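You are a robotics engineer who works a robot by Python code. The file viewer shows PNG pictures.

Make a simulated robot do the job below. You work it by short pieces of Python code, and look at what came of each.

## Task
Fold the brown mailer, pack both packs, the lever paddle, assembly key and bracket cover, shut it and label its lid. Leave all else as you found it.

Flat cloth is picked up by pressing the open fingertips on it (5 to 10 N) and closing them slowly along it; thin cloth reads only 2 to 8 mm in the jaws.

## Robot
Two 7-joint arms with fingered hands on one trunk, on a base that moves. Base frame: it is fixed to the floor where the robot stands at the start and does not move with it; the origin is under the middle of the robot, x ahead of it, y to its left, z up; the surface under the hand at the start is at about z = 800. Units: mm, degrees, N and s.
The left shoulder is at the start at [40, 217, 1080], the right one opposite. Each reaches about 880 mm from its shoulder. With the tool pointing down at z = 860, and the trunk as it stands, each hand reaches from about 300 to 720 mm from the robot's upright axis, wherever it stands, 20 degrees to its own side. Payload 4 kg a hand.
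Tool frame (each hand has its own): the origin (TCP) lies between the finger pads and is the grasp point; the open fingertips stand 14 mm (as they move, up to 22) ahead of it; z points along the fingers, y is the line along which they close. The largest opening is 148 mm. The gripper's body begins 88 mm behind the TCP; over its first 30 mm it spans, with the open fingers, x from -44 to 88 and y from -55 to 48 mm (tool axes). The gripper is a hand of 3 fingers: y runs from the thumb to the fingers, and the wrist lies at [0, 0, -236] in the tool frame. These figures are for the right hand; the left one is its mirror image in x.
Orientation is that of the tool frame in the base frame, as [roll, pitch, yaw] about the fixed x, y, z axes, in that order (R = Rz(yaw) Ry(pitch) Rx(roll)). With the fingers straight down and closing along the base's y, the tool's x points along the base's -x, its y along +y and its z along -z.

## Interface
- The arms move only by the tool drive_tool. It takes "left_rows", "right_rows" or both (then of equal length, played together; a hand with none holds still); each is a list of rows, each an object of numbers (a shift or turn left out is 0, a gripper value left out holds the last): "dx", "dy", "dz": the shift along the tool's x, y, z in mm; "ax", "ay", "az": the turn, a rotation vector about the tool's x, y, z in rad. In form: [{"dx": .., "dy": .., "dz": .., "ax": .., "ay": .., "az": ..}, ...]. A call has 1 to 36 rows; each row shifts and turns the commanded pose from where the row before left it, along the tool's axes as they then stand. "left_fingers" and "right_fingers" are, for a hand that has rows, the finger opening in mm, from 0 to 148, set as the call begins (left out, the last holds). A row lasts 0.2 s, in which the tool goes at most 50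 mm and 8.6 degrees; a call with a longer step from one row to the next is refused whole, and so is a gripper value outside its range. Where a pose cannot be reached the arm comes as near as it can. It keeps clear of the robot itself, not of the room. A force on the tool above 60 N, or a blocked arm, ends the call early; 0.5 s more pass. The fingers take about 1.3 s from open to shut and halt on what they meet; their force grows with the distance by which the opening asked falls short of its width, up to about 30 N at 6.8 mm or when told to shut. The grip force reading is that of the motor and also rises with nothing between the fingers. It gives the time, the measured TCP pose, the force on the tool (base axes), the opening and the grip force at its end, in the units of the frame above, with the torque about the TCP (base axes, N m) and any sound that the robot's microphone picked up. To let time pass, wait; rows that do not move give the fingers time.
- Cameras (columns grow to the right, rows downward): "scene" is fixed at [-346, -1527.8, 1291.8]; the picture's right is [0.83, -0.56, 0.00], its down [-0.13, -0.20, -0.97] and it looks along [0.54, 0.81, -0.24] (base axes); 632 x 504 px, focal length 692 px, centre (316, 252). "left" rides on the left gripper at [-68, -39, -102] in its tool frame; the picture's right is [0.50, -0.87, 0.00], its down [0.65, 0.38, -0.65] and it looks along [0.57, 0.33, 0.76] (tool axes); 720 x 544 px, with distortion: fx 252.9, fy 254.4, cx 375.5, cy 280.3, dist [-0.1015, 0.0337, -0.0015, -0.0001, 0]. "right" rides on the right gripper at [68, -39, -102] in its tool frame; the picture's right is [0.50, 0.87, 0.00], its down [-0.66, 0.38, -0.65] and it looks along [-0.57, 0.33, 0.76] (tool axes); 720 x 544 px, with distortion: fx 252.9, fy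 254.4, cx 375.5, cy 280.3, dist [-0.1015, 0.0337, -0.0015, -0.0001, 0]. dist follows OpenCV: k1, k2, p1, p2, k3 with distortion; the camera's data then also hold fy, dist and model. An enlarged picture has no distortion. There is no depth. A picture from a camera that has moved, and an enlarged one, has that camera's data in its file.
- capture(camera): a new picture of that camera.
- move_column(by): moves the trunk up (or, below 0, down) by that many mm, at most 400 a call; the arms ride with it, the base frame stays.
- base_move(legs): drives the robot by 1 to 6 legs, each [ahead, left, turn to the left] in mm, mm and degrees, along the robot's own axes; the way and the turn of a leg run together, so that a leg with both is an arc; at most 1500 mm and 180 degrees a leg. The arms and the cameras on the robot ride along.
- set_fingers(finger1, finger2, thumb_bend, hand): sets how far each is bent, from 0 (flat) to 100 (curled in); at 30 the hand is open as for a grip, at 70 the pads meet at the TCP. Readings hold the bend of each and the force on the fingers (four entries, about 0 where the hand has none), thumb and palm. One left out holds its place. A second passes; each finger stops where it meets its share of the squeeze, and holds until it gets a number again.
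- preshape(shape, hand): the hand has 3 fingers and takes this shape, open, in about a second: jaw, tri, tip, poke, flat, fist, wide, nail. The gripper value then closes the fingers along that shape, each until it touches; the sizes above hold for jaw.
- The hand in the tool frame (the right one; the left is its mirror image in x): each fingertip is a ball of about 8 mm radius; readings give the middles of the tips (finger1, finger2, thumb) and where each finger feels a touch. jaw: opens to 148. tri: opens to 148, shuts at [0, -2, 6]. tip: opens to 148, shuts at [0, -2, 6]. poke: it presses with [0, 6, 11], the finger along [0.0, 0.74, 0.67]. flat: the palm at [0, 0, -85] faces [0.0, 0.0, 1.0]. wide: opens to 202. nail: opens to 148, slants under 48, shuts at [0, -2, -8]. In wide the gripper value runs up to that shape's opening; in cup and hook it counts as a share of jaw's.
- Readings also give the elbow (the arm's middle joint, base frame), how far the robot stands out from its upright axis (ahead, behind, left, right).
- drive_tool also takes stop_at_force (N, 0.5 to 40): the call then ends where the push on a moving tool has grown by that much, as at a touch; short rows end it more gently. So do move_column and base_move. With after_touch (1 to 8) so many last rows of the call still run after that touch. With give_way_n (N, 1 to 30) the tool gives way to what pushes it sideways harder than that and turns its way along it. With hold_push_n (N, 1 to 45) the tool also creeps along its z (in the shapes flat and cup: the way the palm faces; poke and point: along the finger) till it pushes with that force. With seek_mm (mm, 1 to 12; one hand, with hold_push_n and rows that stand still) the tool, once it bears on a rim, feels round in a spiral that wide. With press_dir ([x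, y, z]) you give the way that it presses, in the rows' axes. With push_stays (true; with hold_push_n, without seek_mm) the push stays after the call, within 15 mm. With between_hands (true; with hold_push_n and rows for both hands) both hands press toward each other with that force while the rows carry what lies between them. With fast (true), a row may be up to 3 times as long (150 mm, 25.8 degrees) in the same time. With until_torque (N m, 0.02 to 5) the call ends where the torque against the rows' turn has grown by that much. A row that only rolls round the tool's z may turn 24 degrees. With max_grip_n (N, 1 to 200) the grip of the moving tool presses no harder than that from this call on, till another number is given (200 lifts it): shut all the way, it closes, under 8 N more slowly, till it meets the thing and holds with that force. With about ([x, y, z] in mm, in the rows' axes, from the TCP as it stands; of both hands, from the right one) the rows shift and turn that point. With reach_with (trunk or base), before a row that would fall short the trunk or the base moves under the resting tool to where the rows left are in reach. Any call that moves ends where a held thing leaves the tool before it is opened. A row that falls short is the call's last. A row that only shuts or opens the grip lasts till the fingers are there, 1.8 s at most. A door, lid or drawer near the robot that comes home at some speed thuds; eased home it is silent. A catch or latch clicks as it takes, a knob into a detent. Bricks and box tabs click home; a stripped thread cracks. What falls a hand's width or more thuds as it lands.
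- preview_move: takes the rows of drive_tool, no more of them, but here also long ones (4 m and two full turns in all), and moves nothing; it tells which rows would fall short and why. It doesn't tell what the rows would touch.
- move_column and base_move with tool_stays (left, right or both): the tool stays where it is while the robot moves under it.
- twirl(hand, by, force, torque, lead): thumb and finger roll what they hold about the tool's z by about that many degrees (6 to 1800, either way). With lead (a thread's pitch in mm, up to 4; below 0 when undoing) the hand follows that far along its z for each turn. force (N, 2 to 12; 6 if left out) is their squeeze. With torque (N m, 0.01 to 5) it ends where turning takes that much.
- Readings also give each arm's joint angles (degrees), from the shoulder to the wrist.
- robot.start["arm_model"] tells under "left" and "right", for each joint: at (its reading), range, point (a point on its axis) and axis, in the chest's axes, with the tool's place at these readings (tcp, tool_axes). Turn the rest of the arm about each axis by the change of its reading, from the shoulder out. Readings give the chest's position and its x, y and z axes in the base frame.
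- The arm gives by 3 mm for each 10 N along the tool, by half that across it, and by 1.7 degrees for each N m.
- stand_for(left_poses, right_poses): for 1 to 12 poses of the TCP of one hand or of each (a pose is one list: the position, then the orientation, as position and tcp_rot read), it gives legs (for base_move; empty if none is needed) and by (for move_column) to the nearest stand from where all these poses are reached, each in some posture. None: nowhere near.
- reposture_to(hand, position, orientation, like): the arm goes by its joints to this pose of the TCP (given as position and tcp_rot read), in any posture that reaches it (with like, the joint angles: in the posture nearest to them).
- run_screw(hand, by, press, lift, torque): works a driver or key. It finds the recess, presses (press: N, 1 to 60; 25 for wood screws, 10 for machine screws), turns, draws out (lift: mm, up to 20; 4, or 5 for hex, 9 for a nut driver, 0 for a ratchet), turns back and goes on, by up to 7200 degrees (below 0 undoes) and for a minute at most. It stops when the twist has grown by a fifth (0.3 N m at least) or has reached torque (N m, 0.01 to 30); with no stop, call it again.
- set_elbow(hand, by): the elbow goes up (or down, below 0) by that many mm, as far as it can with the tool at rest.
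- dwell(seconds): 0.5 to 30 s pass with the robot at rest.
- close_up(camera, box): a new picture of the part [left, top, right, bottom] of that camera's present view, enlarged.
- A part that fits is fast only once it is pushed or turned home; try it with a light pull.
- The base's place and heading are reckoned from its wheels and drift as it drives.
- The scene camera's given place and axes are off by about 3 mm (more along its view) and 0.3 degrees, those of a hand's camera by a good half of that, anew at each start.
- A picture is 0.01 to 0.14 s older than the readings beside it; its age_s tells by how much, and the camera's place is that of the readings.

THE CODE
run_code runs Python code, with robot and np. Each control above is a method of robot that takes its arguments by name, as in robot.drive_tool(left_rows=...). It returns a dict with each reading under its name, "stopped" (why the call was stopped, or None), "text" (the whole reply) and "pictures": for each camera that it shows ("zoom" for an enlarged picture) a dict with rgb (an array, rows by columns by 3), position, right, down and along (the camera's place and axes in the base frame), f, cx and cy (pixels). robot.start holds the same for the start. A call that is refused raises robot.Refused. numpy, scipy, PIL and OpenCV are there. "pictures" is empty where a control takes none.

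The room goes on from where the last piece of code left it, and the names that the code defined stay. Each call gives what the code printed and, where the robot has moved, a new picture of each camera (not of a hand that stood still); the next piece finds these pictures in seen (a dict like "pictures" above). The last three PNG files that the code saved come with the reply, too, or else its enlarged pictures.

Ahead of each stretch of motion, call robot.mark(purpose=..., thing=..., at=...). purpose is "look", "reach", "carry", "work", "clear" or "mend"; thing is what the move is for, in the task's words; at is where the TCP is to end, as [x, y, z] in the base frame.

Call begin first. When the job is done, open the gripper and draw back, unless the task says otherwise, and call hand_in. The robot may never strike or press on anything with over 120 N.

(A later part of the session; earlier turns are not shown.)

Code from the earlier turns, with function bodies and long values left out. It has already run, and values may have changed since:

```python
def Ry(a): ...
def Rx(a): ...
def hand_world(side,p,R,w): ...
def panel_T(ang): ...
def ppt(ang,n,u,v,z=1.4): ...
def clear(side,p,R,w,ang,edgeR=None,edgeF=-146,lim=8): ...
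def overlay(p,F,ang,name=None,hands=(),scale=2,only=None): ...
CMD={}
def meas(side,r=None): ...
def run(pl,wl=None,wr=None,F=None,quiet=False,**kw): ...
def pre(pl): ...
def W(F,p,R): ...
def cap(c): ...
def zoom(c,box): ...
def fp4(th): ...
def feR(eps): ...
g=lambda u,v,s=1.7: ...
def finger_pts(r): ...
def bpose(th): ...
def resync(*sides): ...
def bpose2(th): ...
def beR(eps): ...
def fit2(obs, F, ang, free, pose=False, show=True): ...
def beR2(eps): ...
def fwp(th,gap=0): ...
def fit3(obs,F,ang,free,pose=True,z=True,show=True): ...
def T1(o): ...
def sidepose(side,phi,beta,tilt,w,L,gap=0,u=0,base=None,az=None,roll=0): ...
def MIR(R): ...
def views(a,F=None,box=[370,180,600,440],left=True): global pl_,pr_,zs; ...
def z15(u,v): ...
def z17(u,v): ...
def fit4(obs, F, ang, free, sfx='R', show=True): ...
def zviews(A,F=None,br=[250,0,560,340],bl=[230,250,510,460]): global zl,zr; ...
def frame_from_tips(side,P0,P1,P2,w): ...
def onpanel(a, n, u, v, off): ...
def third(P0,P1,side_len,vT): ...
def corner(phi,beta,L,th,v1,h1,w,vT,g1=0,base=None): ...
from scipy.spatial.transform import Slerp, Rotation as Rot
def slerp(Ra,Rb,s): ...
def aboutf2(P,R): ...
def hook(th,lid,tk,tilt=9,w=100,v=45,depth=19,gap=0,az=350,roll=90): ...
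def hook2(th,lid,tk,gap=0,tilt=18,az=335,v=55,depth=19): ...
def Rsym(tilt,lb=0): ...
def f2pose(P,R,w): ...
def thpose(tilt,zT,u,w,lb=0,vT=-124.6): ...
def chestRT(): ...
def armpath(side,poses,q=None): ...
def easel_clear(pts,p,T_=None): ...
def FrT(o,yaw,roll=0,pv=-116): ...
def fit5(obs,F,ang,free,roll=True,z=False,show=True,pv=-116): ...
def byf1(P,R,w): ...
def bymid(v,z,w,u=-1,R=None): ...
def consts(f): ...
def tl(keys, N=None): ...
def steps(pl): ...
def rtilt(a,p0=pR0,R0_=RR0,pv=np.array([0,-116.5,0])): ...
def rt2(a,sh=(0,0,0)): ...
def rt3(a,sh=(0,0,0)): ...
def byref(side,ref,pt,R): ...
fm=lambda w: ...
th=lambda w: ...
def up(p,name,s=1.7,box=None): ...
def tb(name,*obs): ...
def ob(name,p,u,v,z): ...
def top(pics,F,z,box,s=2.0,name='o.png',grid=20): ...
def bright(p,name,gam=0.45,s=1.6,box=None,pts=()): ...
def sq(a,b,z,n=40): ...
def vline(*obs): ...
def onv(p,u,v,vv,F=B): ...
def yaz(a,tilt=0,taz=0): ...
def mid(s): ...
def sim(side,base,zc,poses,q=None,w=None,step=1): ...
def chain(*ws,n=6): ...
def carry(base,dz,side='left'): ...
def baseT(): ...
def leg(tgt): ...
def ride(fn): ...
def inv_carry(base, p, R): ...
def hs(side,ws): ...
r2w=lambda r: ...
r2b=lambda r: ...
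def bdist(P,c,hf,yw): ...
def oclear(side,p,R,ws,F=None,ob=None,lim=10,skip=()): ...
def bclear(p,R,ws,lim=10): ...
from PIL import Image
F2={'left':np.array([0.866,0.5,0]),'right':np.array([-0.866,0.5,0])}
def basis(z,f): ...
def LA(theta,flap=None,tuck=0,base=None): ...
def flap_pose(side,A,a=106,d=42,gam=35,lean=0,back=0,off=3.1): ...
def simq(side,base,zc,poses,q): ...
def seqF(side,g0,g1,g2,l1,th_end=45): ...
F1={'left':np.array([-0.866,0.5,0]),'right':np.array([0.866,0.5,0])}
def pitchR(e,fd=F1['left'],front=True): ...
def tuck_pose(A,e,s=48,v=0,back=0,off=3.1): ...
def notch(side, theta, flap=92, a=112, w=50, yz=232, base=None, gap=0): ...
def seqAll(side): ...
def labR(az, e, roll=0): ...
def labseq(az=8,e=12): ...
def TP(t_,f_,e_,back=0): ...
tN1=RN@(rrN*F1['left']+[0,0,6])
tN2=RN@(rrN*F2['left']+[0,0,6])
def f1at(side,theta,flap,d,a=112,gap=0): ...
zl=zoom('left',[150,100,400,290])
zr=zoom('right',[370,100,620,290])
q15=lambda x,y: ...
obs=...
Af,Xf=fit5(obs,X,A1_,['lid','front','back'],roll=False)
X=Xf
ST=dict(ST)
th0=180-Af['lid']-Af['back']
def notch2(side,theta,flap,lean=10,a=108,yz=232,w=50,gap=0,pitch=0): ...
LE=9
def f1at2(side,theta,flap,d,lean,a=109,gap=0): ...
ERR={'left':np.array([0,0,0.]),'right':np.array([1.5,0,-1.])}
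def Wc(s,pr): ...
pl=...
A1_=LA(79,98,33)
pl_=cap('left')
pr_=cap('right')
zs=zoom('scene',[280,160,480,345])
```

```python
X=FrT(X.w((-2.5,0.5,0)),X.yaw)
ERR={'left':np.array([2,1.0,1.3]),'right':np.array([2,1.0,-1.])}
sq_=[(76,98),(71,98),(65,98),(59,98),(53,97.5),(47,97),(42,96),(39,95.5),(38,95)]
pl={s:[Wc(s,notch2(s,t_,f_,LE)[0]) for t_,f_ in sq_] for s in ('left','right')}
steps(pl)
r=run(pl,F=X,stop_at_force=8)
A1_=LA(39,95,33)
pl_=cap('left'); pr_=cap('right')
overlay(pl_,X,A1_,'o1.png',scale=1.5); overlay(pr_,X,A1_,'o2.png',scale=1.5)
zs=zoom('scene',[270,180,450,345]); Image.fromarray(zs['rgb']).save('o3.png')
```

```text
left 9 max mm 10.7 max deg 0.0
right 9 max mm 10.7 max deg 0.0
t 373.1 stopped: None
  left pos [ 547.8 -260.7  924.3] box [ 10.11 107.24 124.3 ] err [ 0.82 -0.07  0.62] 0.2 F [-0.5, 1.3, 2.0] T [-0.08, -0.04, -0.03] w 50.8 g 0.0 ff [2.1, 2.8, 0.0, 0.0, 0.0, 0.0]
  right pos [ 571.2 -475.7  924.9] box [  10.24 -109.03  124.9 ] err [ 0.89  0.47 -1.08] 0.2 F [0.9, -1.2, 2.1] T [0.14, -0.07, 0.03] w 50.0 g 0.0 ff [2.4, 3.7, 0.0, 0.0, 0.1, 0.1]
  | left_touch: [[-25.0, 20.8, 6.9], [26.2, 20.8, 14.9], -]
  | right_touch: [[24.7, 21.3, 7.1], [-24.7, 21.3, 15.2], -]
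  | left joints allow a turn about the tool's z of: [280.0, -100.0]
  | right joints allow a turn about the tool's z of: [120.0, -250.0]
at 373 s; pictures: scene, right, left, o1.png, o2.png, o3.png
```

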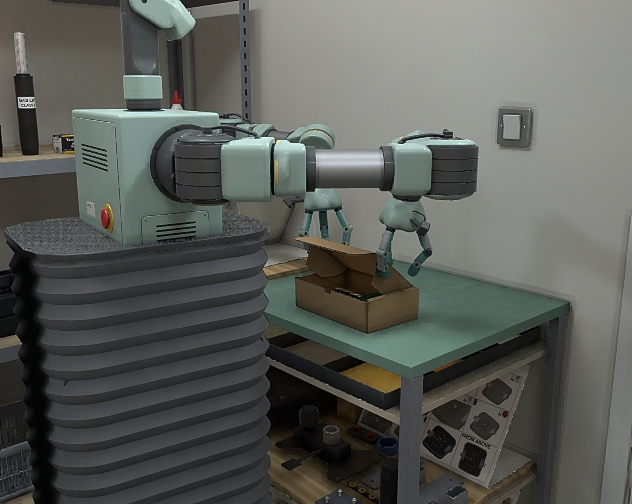

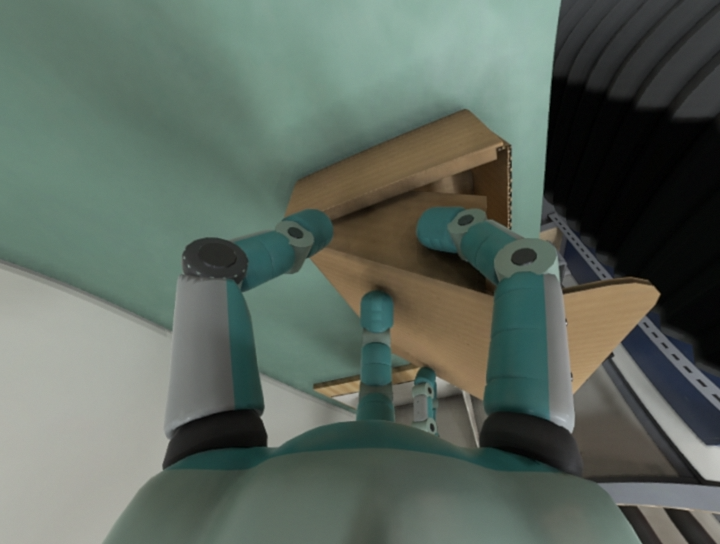

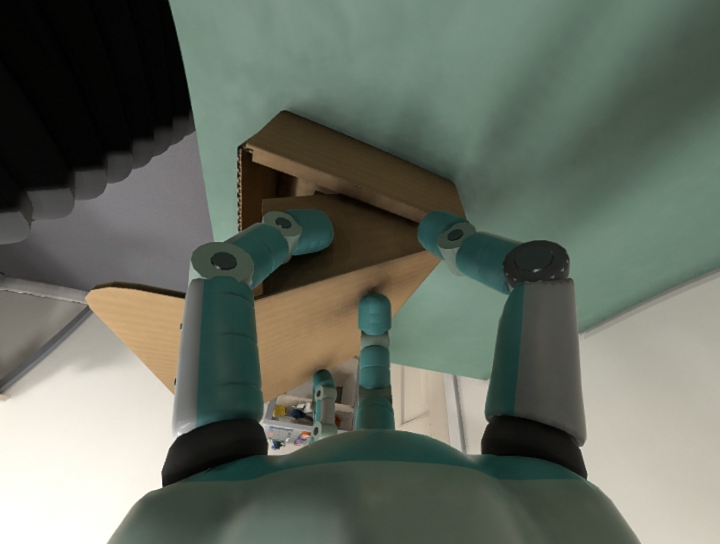

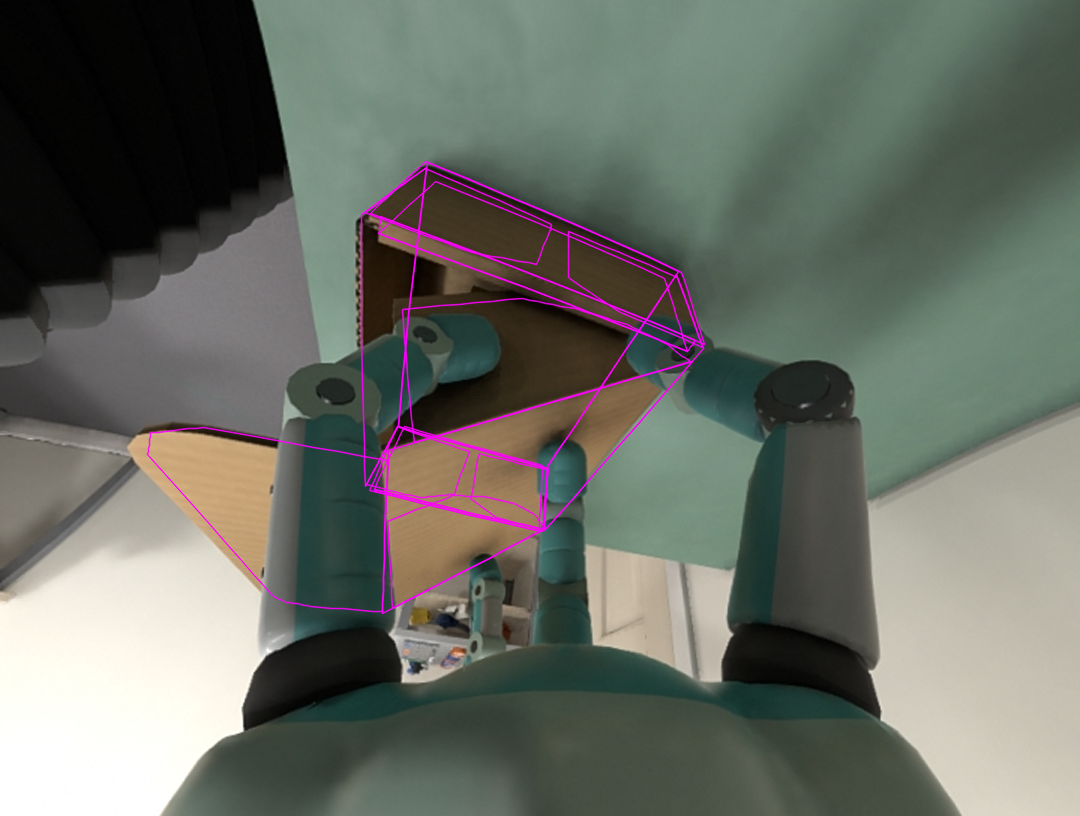

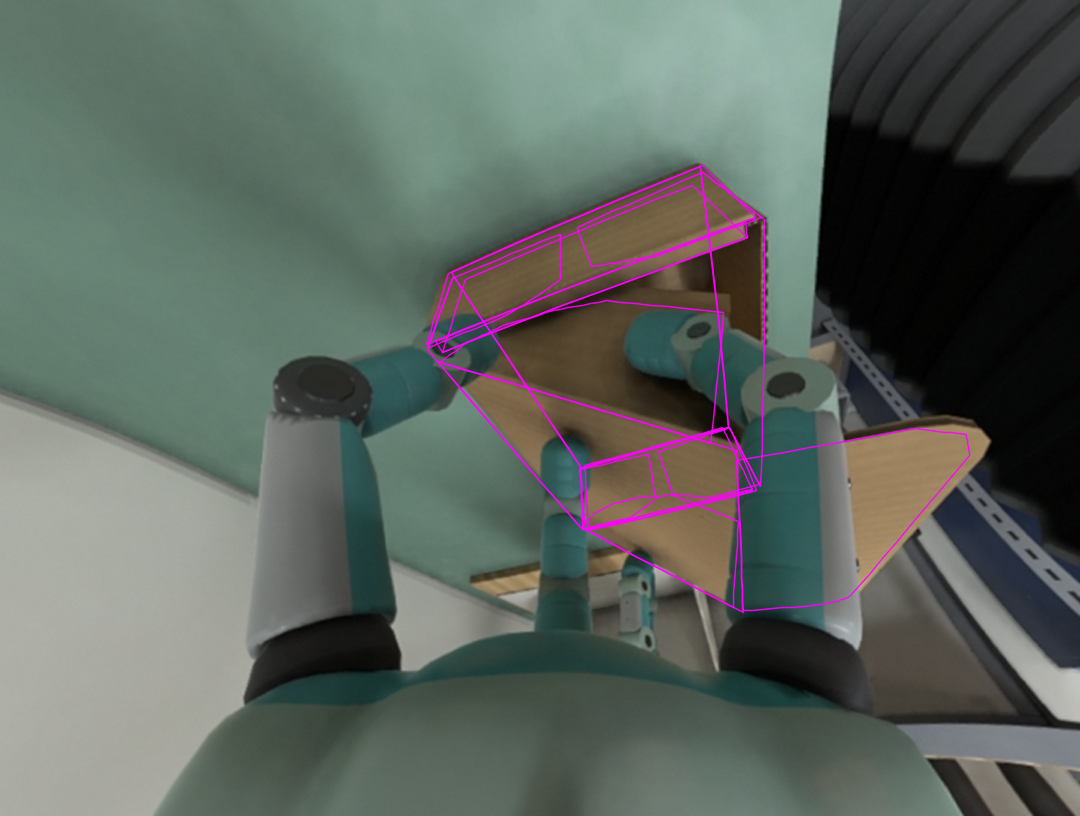

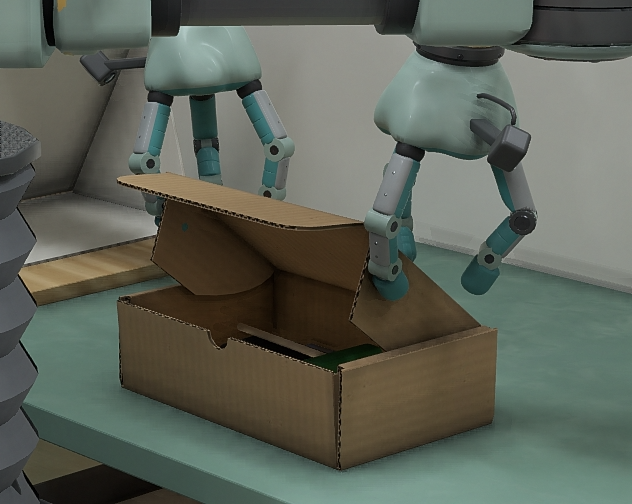

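```python
obs=[(pl_,'dustL',(260,163),q15(395,299)),(pl_,'front',(-141,112.5),q15(360,218)),(pl_,'outL',(-75,115),q15(427,165)),(pl_,'outL',(76,115),q15(681,273)),(pl_,'tuck',(348,80),q15(131,447)),
     (pr_,'dustR',(260,-163),q15(730,296)),(pr_,'front',(-141,-112.5),q15(764,217)),(pr_,'outR',(-75,-115),q15(700,167)),(pr_,'outR',(76,-115),q15(449,274)),(pr_,'tuck',(348,-80),q15(989,440))]
Af,Xf=fit5(obs,X,A1_,['lid','tuck','dustL','dustR'],roll=False)
print('theta',180-Af['lid']-Af['back'])
RB_=9.6
def f1tuck(theta,phi,s):
    Rp,tp=panel_T(LA(theta,88,phi))['tuck']; return Rp@np.array([286+s,0,-RB_])+tp
def byf1e(c,e,w=66):
    R=pitchR(e); rr=(w+16)/2; return c-R@(rr*F1['left']+[0,0,6]),R
def pairgap(pr,theta,w=66):
    rr=(w+16)/2; c=pr[0]+pr[1]@(-rr/2*F1['left']+[0,0,6]); Rl,t2_=panel_T(LA(theta,88))['lid']; L=Rl.T@(c-t2_); return round(-L[2]-RB_,1),round(L[0]-142)
def both(theta,phi,s,w=66):
    c=f1tuck(theta,phi,s); es=np.arange(40,100,0.25); g_=np.array([pairgap(byf1e(c,e,w),theta,w)[0] for e in es]); e=es[np.argmin(abs(g_))]; return byf1e(c,e,w),e
for t_,f_,s_ in ((38,35,44),(38,62,44),(36,80,44),(33,93,43),(30,102,42)):
    pr=byf1e(f1tuck(t_,f_,s_),64); print(t_,f_,f1tuck(t_,f_,s_).round(0),pr[0].round(0),pairgap(pr,t_),'tip',ppt(LA(t_,88,f_),'tuck',348,0).round(0))
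for t_,f_,s_ in ((30,102,42),(27,103,42),(24,103,40),(21,103,35),(18,101,29),(16,98,25)):
    pr,e=both(t_,f_,s_); print(t_,f_,'f1',f1tuck(t_,f_,s_).round(0),pr[0].round(0),e,pairgap(pr,t_),'tip',ppt(LA(t_,88,f_),'tuck',348,0).round(0),clear('left',*pr,66,LA(t_,88,f_),lim=10))
print(ppt(LA(20),'front',-141,0).round(1))
```

```text
{'lid': 57.4, 'tuck': 24.3, 'dustL': 95.8, 'dustR': 95.3} [-0.6 -1.1  0.1] T [1.5 7.3 0. ] 6.2 res [ 5.3  0.1 -0.5 -1.2 -2.7 -1.6 -1.3 -0.1  0.  -0.9 -6.1  0.1  0.4 -1.2  1.4 -3.2 -1.1 -1.8 -0.6  1.5]
theta 35.40628025310251
38 35 [-79.   0. 171.] [-45.  -0. 195.] (np.float64(28.0), 159) tip [-98.   0. 161.]
38 62 [-81.   0. 150.] [-47.  -0. 173.] (np.float64(10.6), 147) tip [-93.   0. 133.]
36 80 [-78.   0. 131.] [-44.  -0. 155.] (np.float64(1.9), 134) tip [-84.   0. 111.]
33 93 [-74.   0. 116.] [-40.  -0. 139.] (np.float64(-1.8), 121) tip [-74.   0.  94.]
30 102 [-71.   0. 105.] [-37.  -0. 128.] (np.float64(-3.4), 112) tip [-66.   0.  82.]
30 102 f1 [-71.   0. 105.] [-39.  -0. 132.] 57.75 (np.float64(0.1), 117) tip [-66.   0.  82.] {'lid': (1.7, 'f2d'), 'tuck': (1.6, 'f1d')}
27 103 f1 [-72.   0.  97.] [-42.  -0. 125.] 54.75 (np.float64(0.0), 117) tip [-66.   0.  75.] {'lid': (1.6, 'f2d'), 'tuck': (1.6, 'f1d')}
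24 103 f1 [-73.   0.  91.] [-42.  -0. 119.] 55.5 (np.float64(-0.0), 114) tip [-66.   0.  67.] {'lid': (1.6, 'f2d'), 'tuck': (1.6, 'f1d')}
21 103 f1 [-73.   0.  88.] [-40.  -0. 113.] 60.25 (np.float64(0.0), 108) tip [-66.   0.  60.] {'lid': (1.6, 'f2d'), 'tuck': (1.6, 'f1d')}
18 101 f1 [-74.   0.  86.] [-39.  -0. 109.] 65.5 (np.float64(-0.0), 104) tip [-67.   0.  52.] {'front': (9.3, 'f1d'), 'lid': (1.6, 'f2d'), 'tuck': (1.6, 'f1d')}
16 98 f1 [-75.   0.  86.] [-39.  -0. 106.] 68.75 (np.float64(-0.1), 102) tip [-70.   0.  48.] {'front': (8.4, 'f1d'), 'lid': (1.5, 'f2d'), 'tuck': (1.6, 'f1d')}
[-78.6   0.   68.2]
at 373 s; pictures: none, as the robot has not moved
```

```python
X=Xf
EE=58
cL=(X.l(CMD['left'][0]),X.R.T@CMD['left'][1]); cR=(X.l(CMD['right'][0]),X.R.T@CMD['right'][1])
Rmid=Slerp([0,1],Rot.from_matrix([cL[1],pitchR(EE)]))
k0=byf1e(f1tuck(36,27,44)+[0,0,10],EE); k1=byf1e(f1tuck(36,42,44),EE); k2=byf1e(f1tuck(36,64,44),EE)
ERR={'left':np.array([1,0,0.5]),'right':np.array([1,0.5,-1.])}
pl=tl({'left':[(2,*W(X,cL[0]+[0,6,1],cL[1])),(5,*W(X,cL[0]+[-5,10,62],Rmid(0.25).as_matrix())),(8,*W(X,np.array([-30,65,216.]),Rmid(0.75).as_matrix())),(11,*Wc('left',k0)),(13,*Wc('left',k1)),(16,*Wc('left',k2))],
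       'right':[(2,*W(X,cR[0]+[0,-5,0],cR[1]))]})
steps(pl); pre(pl)
A1_=LA(36,88,27)
for i,(p,R) in enumerate(pl['left'][:12]):
    print(i,X.l(p).round(0),clear('left',X.l(p),X.R.T@R,66,A1_,lim=14))
later=[both(30,102,42)[0],both(24,103,40)[0],both(18,101,29)[0]]
q=sim('left',baseT(),1165,pl['left'][3::3]+[W(X,*x) for x in later])
def hdist(pL,RL,wL,pR,RR,wR):
    a,ra,na=hand_world('left',pL,RL,wL); b,rb,nb=hand_world('right',pR,RR,wR)
    D=np.linalg.norm(a[:,None]-b[None],axis=2)-ra[:,None]-rb[None]; i,j=np.unravel_index(D.argmin(),D.shape); return round(D[i,j]),na[i],nb[j]
print([hdist(X.l(p),X.R.T@R,66,cR[0]+[0,-5,0],cR[1],50) for p,R in pl['left'][8:]])
```

```text
left 16 max mm 28.3 max deg 6.4
right 16 max mm 2.5 max deg 0.0
16 rows; preview: every row is in reach
left fingertips at the last pose, as now bent (base frame): [[473.0, -378.0, 947.0], [518.0, -403.0, 973.0], [512.0, -346.0, 973.0]]
right fingertips at the last pose, as now bent (base frame): [[540.0, -487.0, 918.0], [579.0, -446.0, 924.0], [595.0, -502.0, 915.0]]
0 [ 10. 111. 124.] {'lid': (4.3, 'f2d'), 'tuck': (12.3, 'f1m'), 'dustL': (1.6, 'f1d')}
1 [ 10. 115. 125.] {'lid': (4.8, 'f2d'), 'dustL': (5.0, 'f1d')}
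2 [  9. 116. 138.] {'lid': (9.0, 'f1d'), 'dustL': (6.8, 'f1d')}
3 [  8. 118. 164.] {'lid': (8.7, 'f1d'), 'dustL': (8.8, 'f1d')}
4 [  5. 119. 186.] {}
5 [ -4. 109. 200.] {}
6 [-18.  88. 211.] {}
7 [-30.  65. 216.] {}
8 [-38.  39. 215.] {}
9 [-46.  12. 212.] {}
10 [-50.  -0. 208.] {'tuck': (10.8, 'f1d')}
11 [-52.  -0. 198.] {'tuck': (0.7, 'f1d')}
[ 11. 125. 164.] err 0 [  95.   33.  -91.  112. -119.   98.  109.] elbow [-55. 433. 393.] easel 55 rack 350
[-15.  95. 211.] err 0 [ 103.   26.  -92.  124. -131.  106.  129.] elbow [-49. 389. 444.] easel 110 rack 394
[-44.  20. 212.] err 0 [ 107.    7.  -97.  123. -142.  114.  145.] elbow [-47. 271. 471.] easel 181 rack 487
[-52.   8. 187.] err 0 [ 105.    3. -100.  123. -146.  115.  149.] elbow [-46. 246. 456.] easel 187 rack 487
[-51.   8. 169.] err 0 [ 103.    3. -102.  123. -148.  114.  151.] elbow [-43. 244. 445.] easel 183 rack 487
[-38.   8. 132.] err 0 [  99.    3. -106.  121. -152.  111.  152.] elbow [-39. 244. 419.] easel 171 rack 487
[-41.   8. 119.] err 0 [  99.    1. -109.  122. -155.  111.  156.] elbow [-40. 233. 415.] easel 176 rack 487
[-38.   8. 109.] err 0 [  94.    6. -103.  117. -148.  108.  146.] elbow [-33. 261. 389.] easel 146 rack 487
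  min easel 55 min rack 350 max err 0
[(71, 'f2p', 'body'), (49, 'f2p', 'body'), (40, 'f2p', 'body'), (40, 'f2p', 'body'), (39, 'f2p', 'body'), (38, 'f2p', 'body'), (38, 'f2p', 'body'), (38, 'f2p', 'body')]
at 373 s; pictures: scene
```

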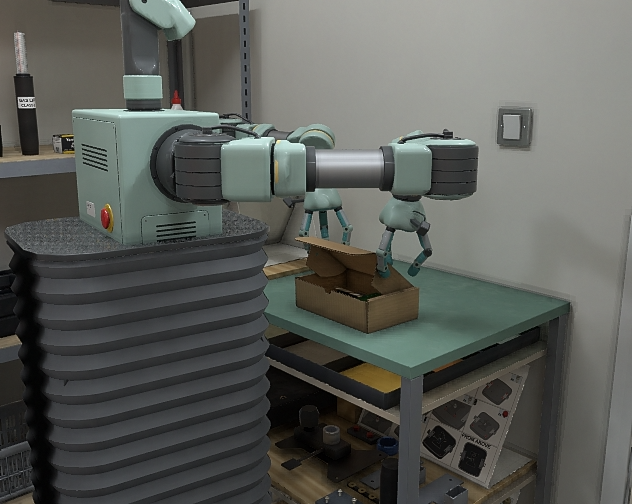

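```python
robot.mark(purpose='work',thing='brown mailer tuck',at=[float(x) for x in X.w(both(18,101,29)[0][0])])
r=run(pl,wl=66,F=X)
A1_=LA(36,88,64)
pl_=cap('left'); pr_=cap('right')
overlay(pl_,X,A1_,'o1.png',scale=1.5); overlay(pr_,X,A1_,'o2.png',scale=1.5)
zs=zoom('scene',[270,180,450,345]); Image.fromarray(zs['rgb']).save('o3.png')
```

```text
t 377.5 stopped: None
  left pos [ 498.2 -377.   970. ] box [-51.14  -1.86 170.  ] err [ 1.6  -1.69  0.67] 0.4 F [-1.2, 0.8, 2.1] T [0.0, 0.13, -0.01] w 66.9 g 0.0 ff [2.1, 0.0, 0.0, 0.1, 0.0, 0.0]
  right pos [ 572.  -477.6  925.9] box [  11.31 -109.87  125.9 ] err [ 1.15  3.54 -0.08] 0.2 F [-0.5, -0.2, 0.3] T [0.02, 0.0, -0.03] w 49.4 g 0.0 ff [0.0, 0.1, 0.0, 0.0, 0.0, 0.0]
  | left_touch: [[-34.8, 22.6, 15.5], -, -]
  | left joints allow a turn about the tool's z of: [240.0, -30.0]
  | right joints allow a turn about the tool's z of: [120.0, -250.0]
at 378 s; pictures: scene, left, o1.png, o2.png, o3.png
```

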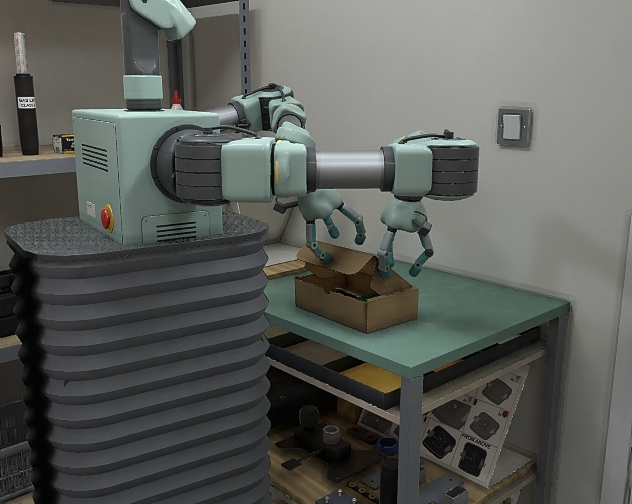

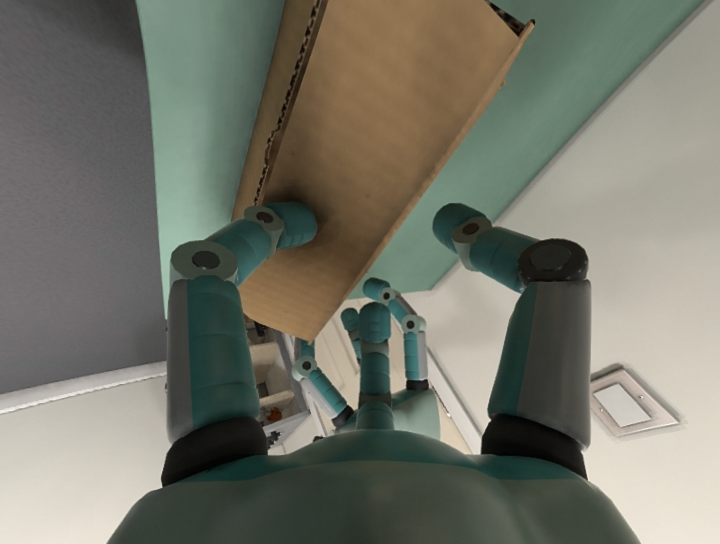

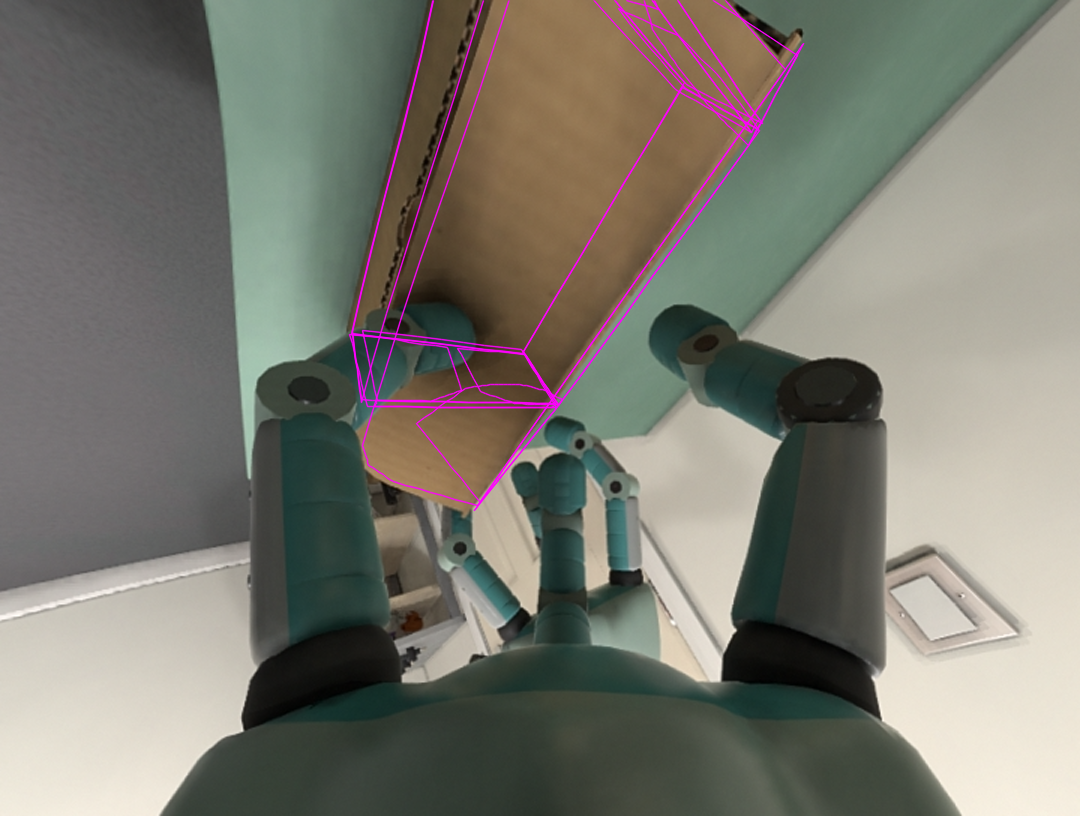

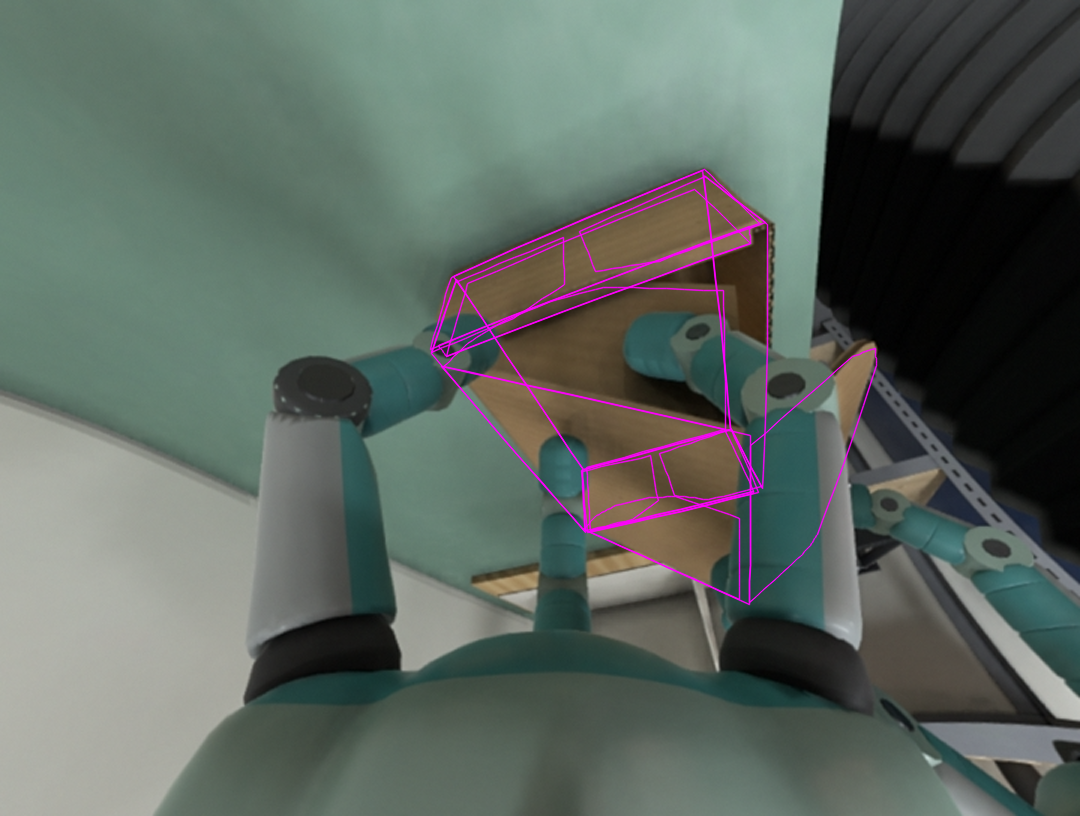

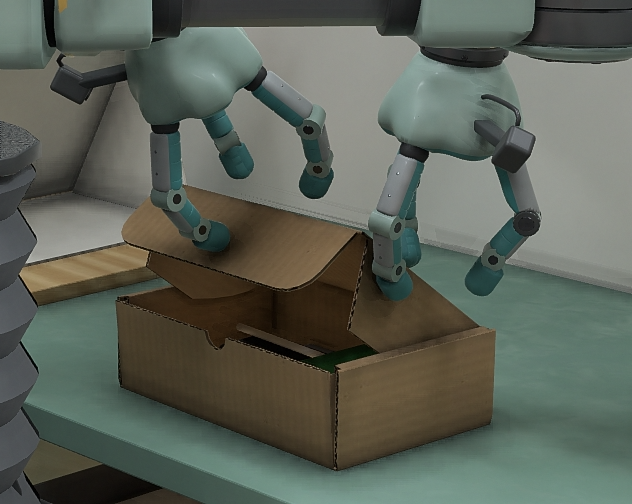

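```python
X=FrT(X.w((-1.8,0,0)),X.yaw)
cR=(X.l(CMD['right'][0]),X.R.T@CMD['right'][1]); cLm=(X.l(meas('left')[0]),X.R.T@meas('left')[1])
RBk=yaz(180); Rm_=Slerp([0,1],Rot.from_matrix([cR[1],RBk])); pBk=np.array([113.0,0,64])
pl=tl({'right':[(2,*W(X,cR[0]+[10,-8,14],Rm_(0.05).as_matrix())),(6,*W(X,np.array([92,-85,125.]),Rm_(0.55).as_matrix())),(10,*W(X,np.array([120,-12,92.]),Rm_(0.97).as_matrix())),(13,*W(X,pBk-ERR['right'],RBk))]})
steps(pl); pre(pl); A1_=LA(34.5,88,61); ok=True
for i,(p,R) in enumerate(pl['right']):
    c=clear('right',X.l(p),X.R.T@R,66,A1_,lim=10); hd_=hdist(*cLm,66,X.l(p),X.R.T@R,66)
    print(i,X.l(p).round(0),c,hd_); ok&=hd_[0]>20 and all(v[0]>0 for v in c.values())
print(ok)
```

```text
right 13 max mm 25.6 max deg 8.1
13 rows; preview: every row is in reach
right fingertips at the last pose, as now bent (base frame): [[647.0, -386.0, 858.0], [639.0, -330.0, 858.0], [692.0, -353.0, 858.0]]
0 [  15. -117.  133.] {'dustR': (8.5, 'f1d')} (41, 'f2p', 'body')
1 [  22. -121.  140.] {} (50, 'f2p', 'body')
2 [  35. -118.  139.] {} (56, 'f2p', 'body')
3 [  56. -110.  135.] {} (66, 'f2p', 'body')
4 [ 77. -98. 130.] {} (78, 'f2p', 'body')
5 [ 92. -85. 125.] {} (87, 'f2p', 'body')
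6 [101. -67. 119.] {} (89, 'f2d', 'body')
7 [110. -45. 110.] {} (90, 'f2d', 'body')
8 [117. -24. 101.] {} (94, 'f2d', 'body')
9 [120. -12.  92.] {} (97, 'f2d', 'body')
10 [118.  -6.  81.] {} (95, 'f2d', 'body')
11 [114.  -2.  70.] {'back': (6.3, 'f1d'), 'lid': (6.3, 'f1d')} (93, 'f2d', 'body')
12 [112.  -1.  65.] {'back': (4.1, 'f1d'), 'lid': (4.1, 'f1d')} (90, 'thd', 'body')
True
at 378 s; pictures: scene
```

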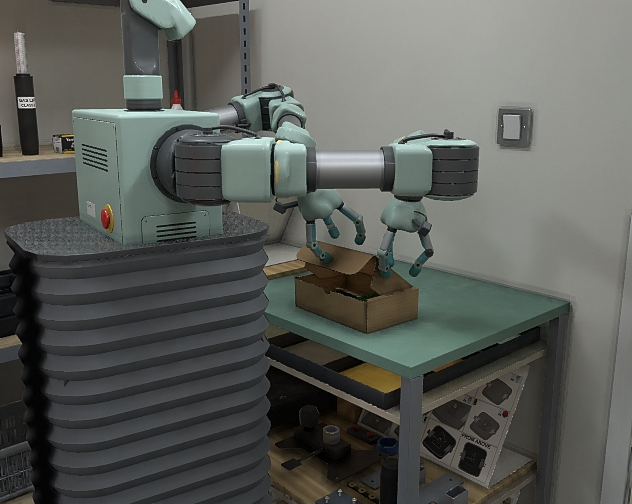

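```python
ERR['left']=np.array([1.5,-1,0.6])
keysR=[(2,*W(X,cR[0]+[10,-8,14],Rm_(0.05).as_matrix())),(6,*W(X,np.array([92,-85,125.]),Rm_(0.55).as_matrix())),(10,*W(X,np.array([120,-12,92.]),Rm_(0.97).as_matrix())),(13,*W(X,pBk-ERR['right']-[1,0,0],RBk))]
keysL=[(12,*CMD['left']),(15,*Wc('left',byf1e(f1tuck(34,80,43),EE))),(18,*Wc('left',byf1e(f1tuck(32,93,42),EE))),(20,*Wc('left',both(30,102,42)[0]))]
pl=tl({'right':keysR,'left':keysL}); steps(pl)
r=run(pl,wr=66,F=X)
A1_=LA(30,88,102)
pl_=cap('left'); pr_=cap('right')
overlay(pl_,X,A1_,'o1.png',scale=1.5); overlay(pr_,X,A1_,'o2.png',scale=1.5)
zs=zoom('scene',[280,215,440,345]); Image.fromarray(zs['rgb']).save('o3.png')
```

```text
right 20 max mm 25.6 max deg 8.1
left 20 max mm 7.0 max deg 0.1
t 382.1 stopped: None
  left pos [ 505.1 -373.7  932.3] box [-42.12   0.67 132.3 ] err [-1.28 -0.47  1.18] 0.6 F [-4.4, -1.7, 2.0] T [-0.02, 0.2, 0.0] w 68.0 g 0.0 ff [4.6, 0.0, 0.1, 0.1, 0.1, 0.1]
  right pos [ 659.5 -355.4  865.3] box [113.35   2.11  65.3 ] err [2.05 2.85 0.3 ] 0.2 F [2.1, 0.2, 1.0] T [0.03, 0.02, -0.08] w 66.4 g 0.2 ff [0.4, 2.6, 0.0, 0.0, 0.0, 0.0]
  | left_touch: [[-36.3, 23.0, 15.7], -, -]
  | right_touch: [-, [-45.0, 31.7, -4.3], -]
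  | left joints allow a turn about the tool's z of: [210.0, -30.0]
  | right joints allow a turn about the tool's z of: [170.0, -190.0]
at 382 s; pictures: scene, right, left, o1.png, o2.png, o3.png
```

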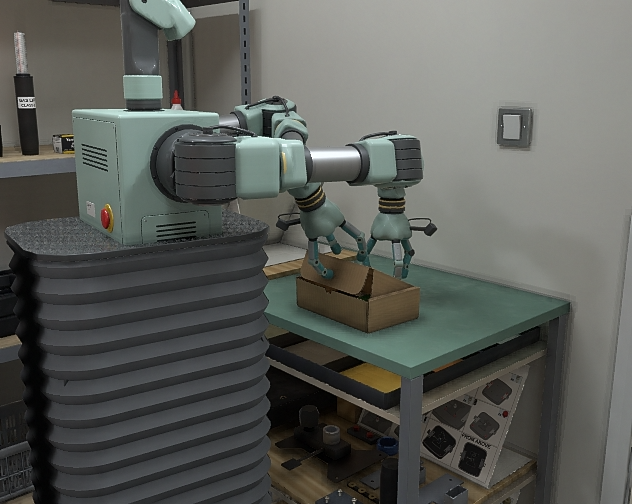

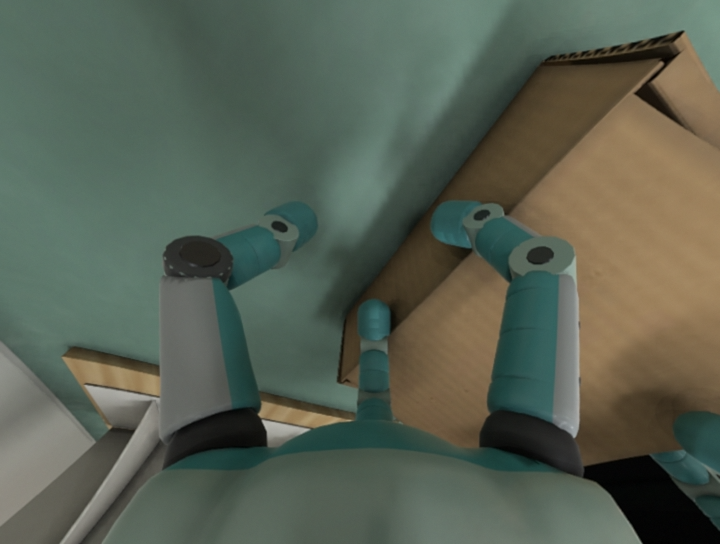

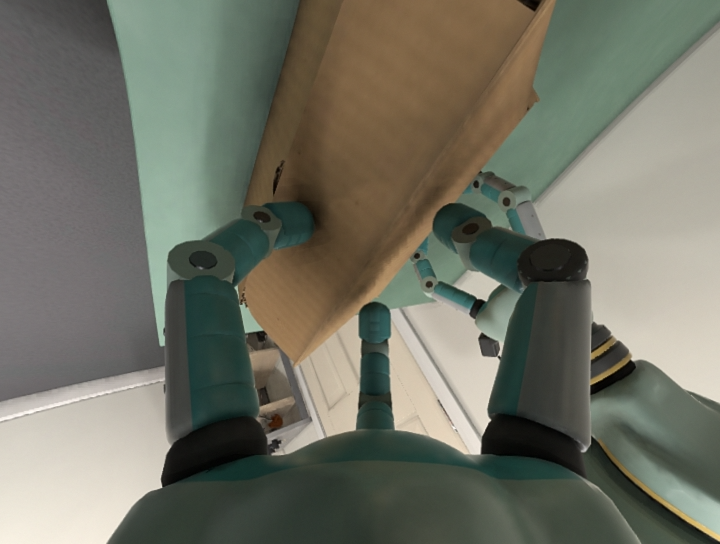

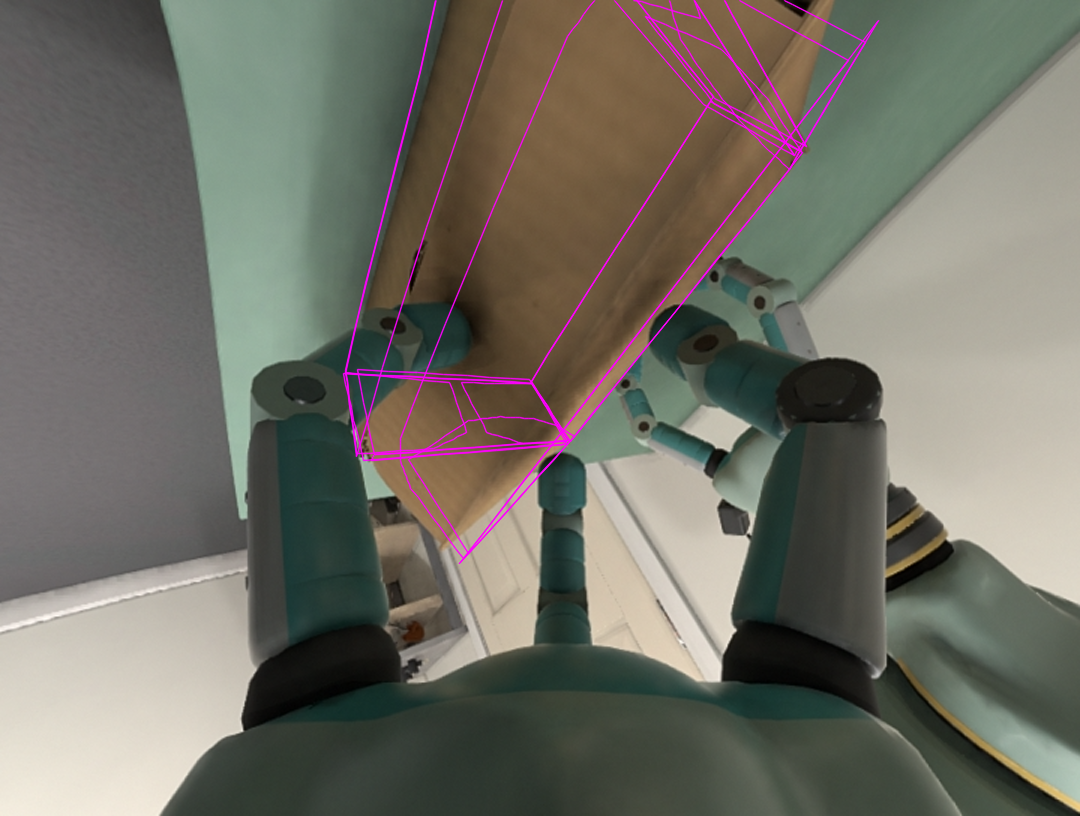

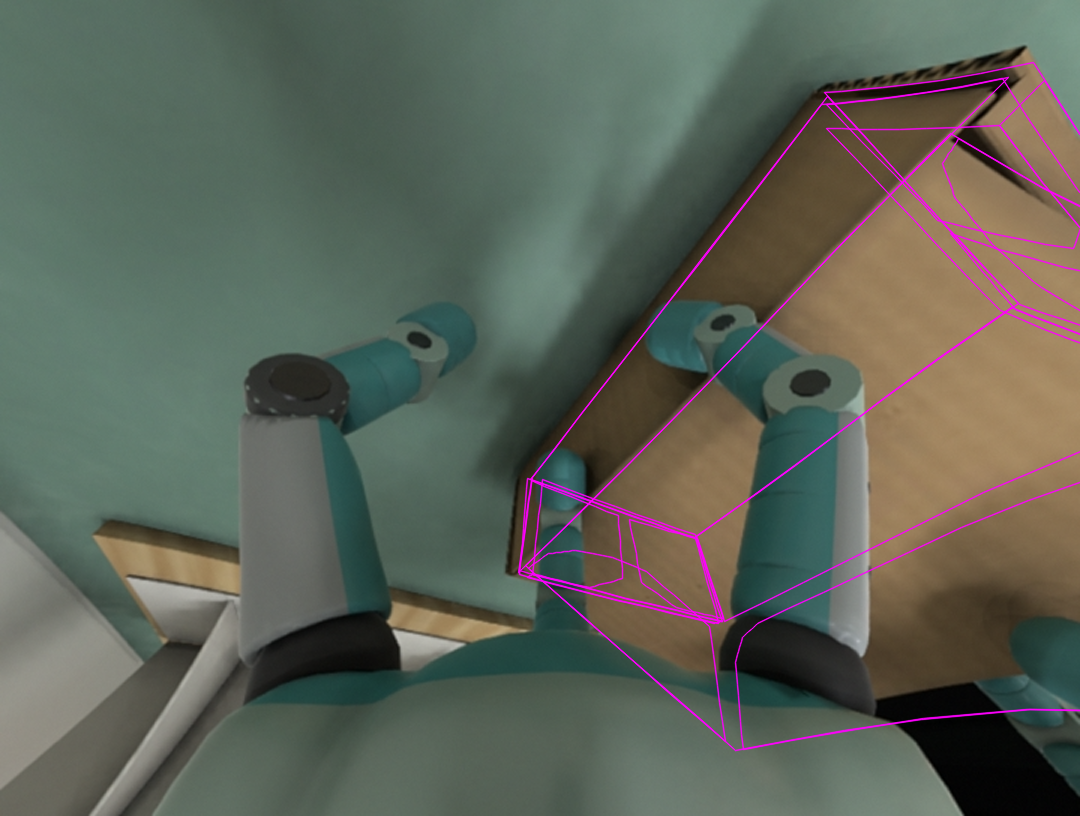

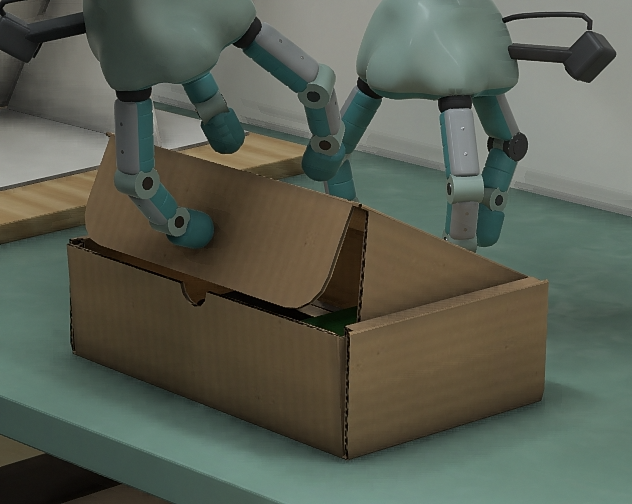

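```python
zs2=zoom('scene',[335,268,385,310])
obs=[(zs,'outR',(-75,-115),(348,457)),(zs,'outR',(76,-115),(541,399)),(zs,'outR',(76,-183),(546,283)),(zs,'outR',(-75,-183),(351,333)),(zs,'front',(-141,112.5),(69,243)),(zs,'front',(-141,-112.5),(343,336)),(zs,'front',(-74,112.5),(76,354)),
     (zs,'lid',(286,-104),(359,206)),(zs,'lid',(286,104),(107,135)),(zs,'tuck',(348,-80),(297,308)),(zs,'tuck',(343,-92),(316,301))]
As,Xs=fit5(obs,X,LA(27,88,88),['lid','tuck','front'],roll=False,z=True)
print('theta',180-As['lid']-As['back'],'tip',ppt(As,'tuck',348,0).round(1),'wall',ppt(As,'front',-141,0).round(1))
overlay(zs,Xs,As,'o1.png',scale=1.8,only=['front','lid','tuck','outR'])
Image.fromarray(zs2['rgb']).save('o2.png')
Xl=FrT(X.w((3,1,0)),X.yaw); overlay(pl_,Xl,As,'o3.png',scale=1.5,only=['front','lid','tuck','back'])
```

```text
{'lid': 67.3, 'tuck': 89.7, 'front': 87.1} [-4.8  0.2  0.1  1.2] T [-5.   7.5  1.2] 6.3 res [-0.6  1.2  0.2 -2.3 -0.5 -3.6 -1.3  0.5  0.2  1.7 -0.1 -0.7 -1.5  0.   8.9 -0.5  4.4 -0.6 -0.4  0.2 -0.3  3.4]
theta 25.576444027952064 tip [-79.5   0.   75.7] wall [-77.4   0.   68.3]
at 382 s; pictures: o1.png, o2.png, o3.png
```

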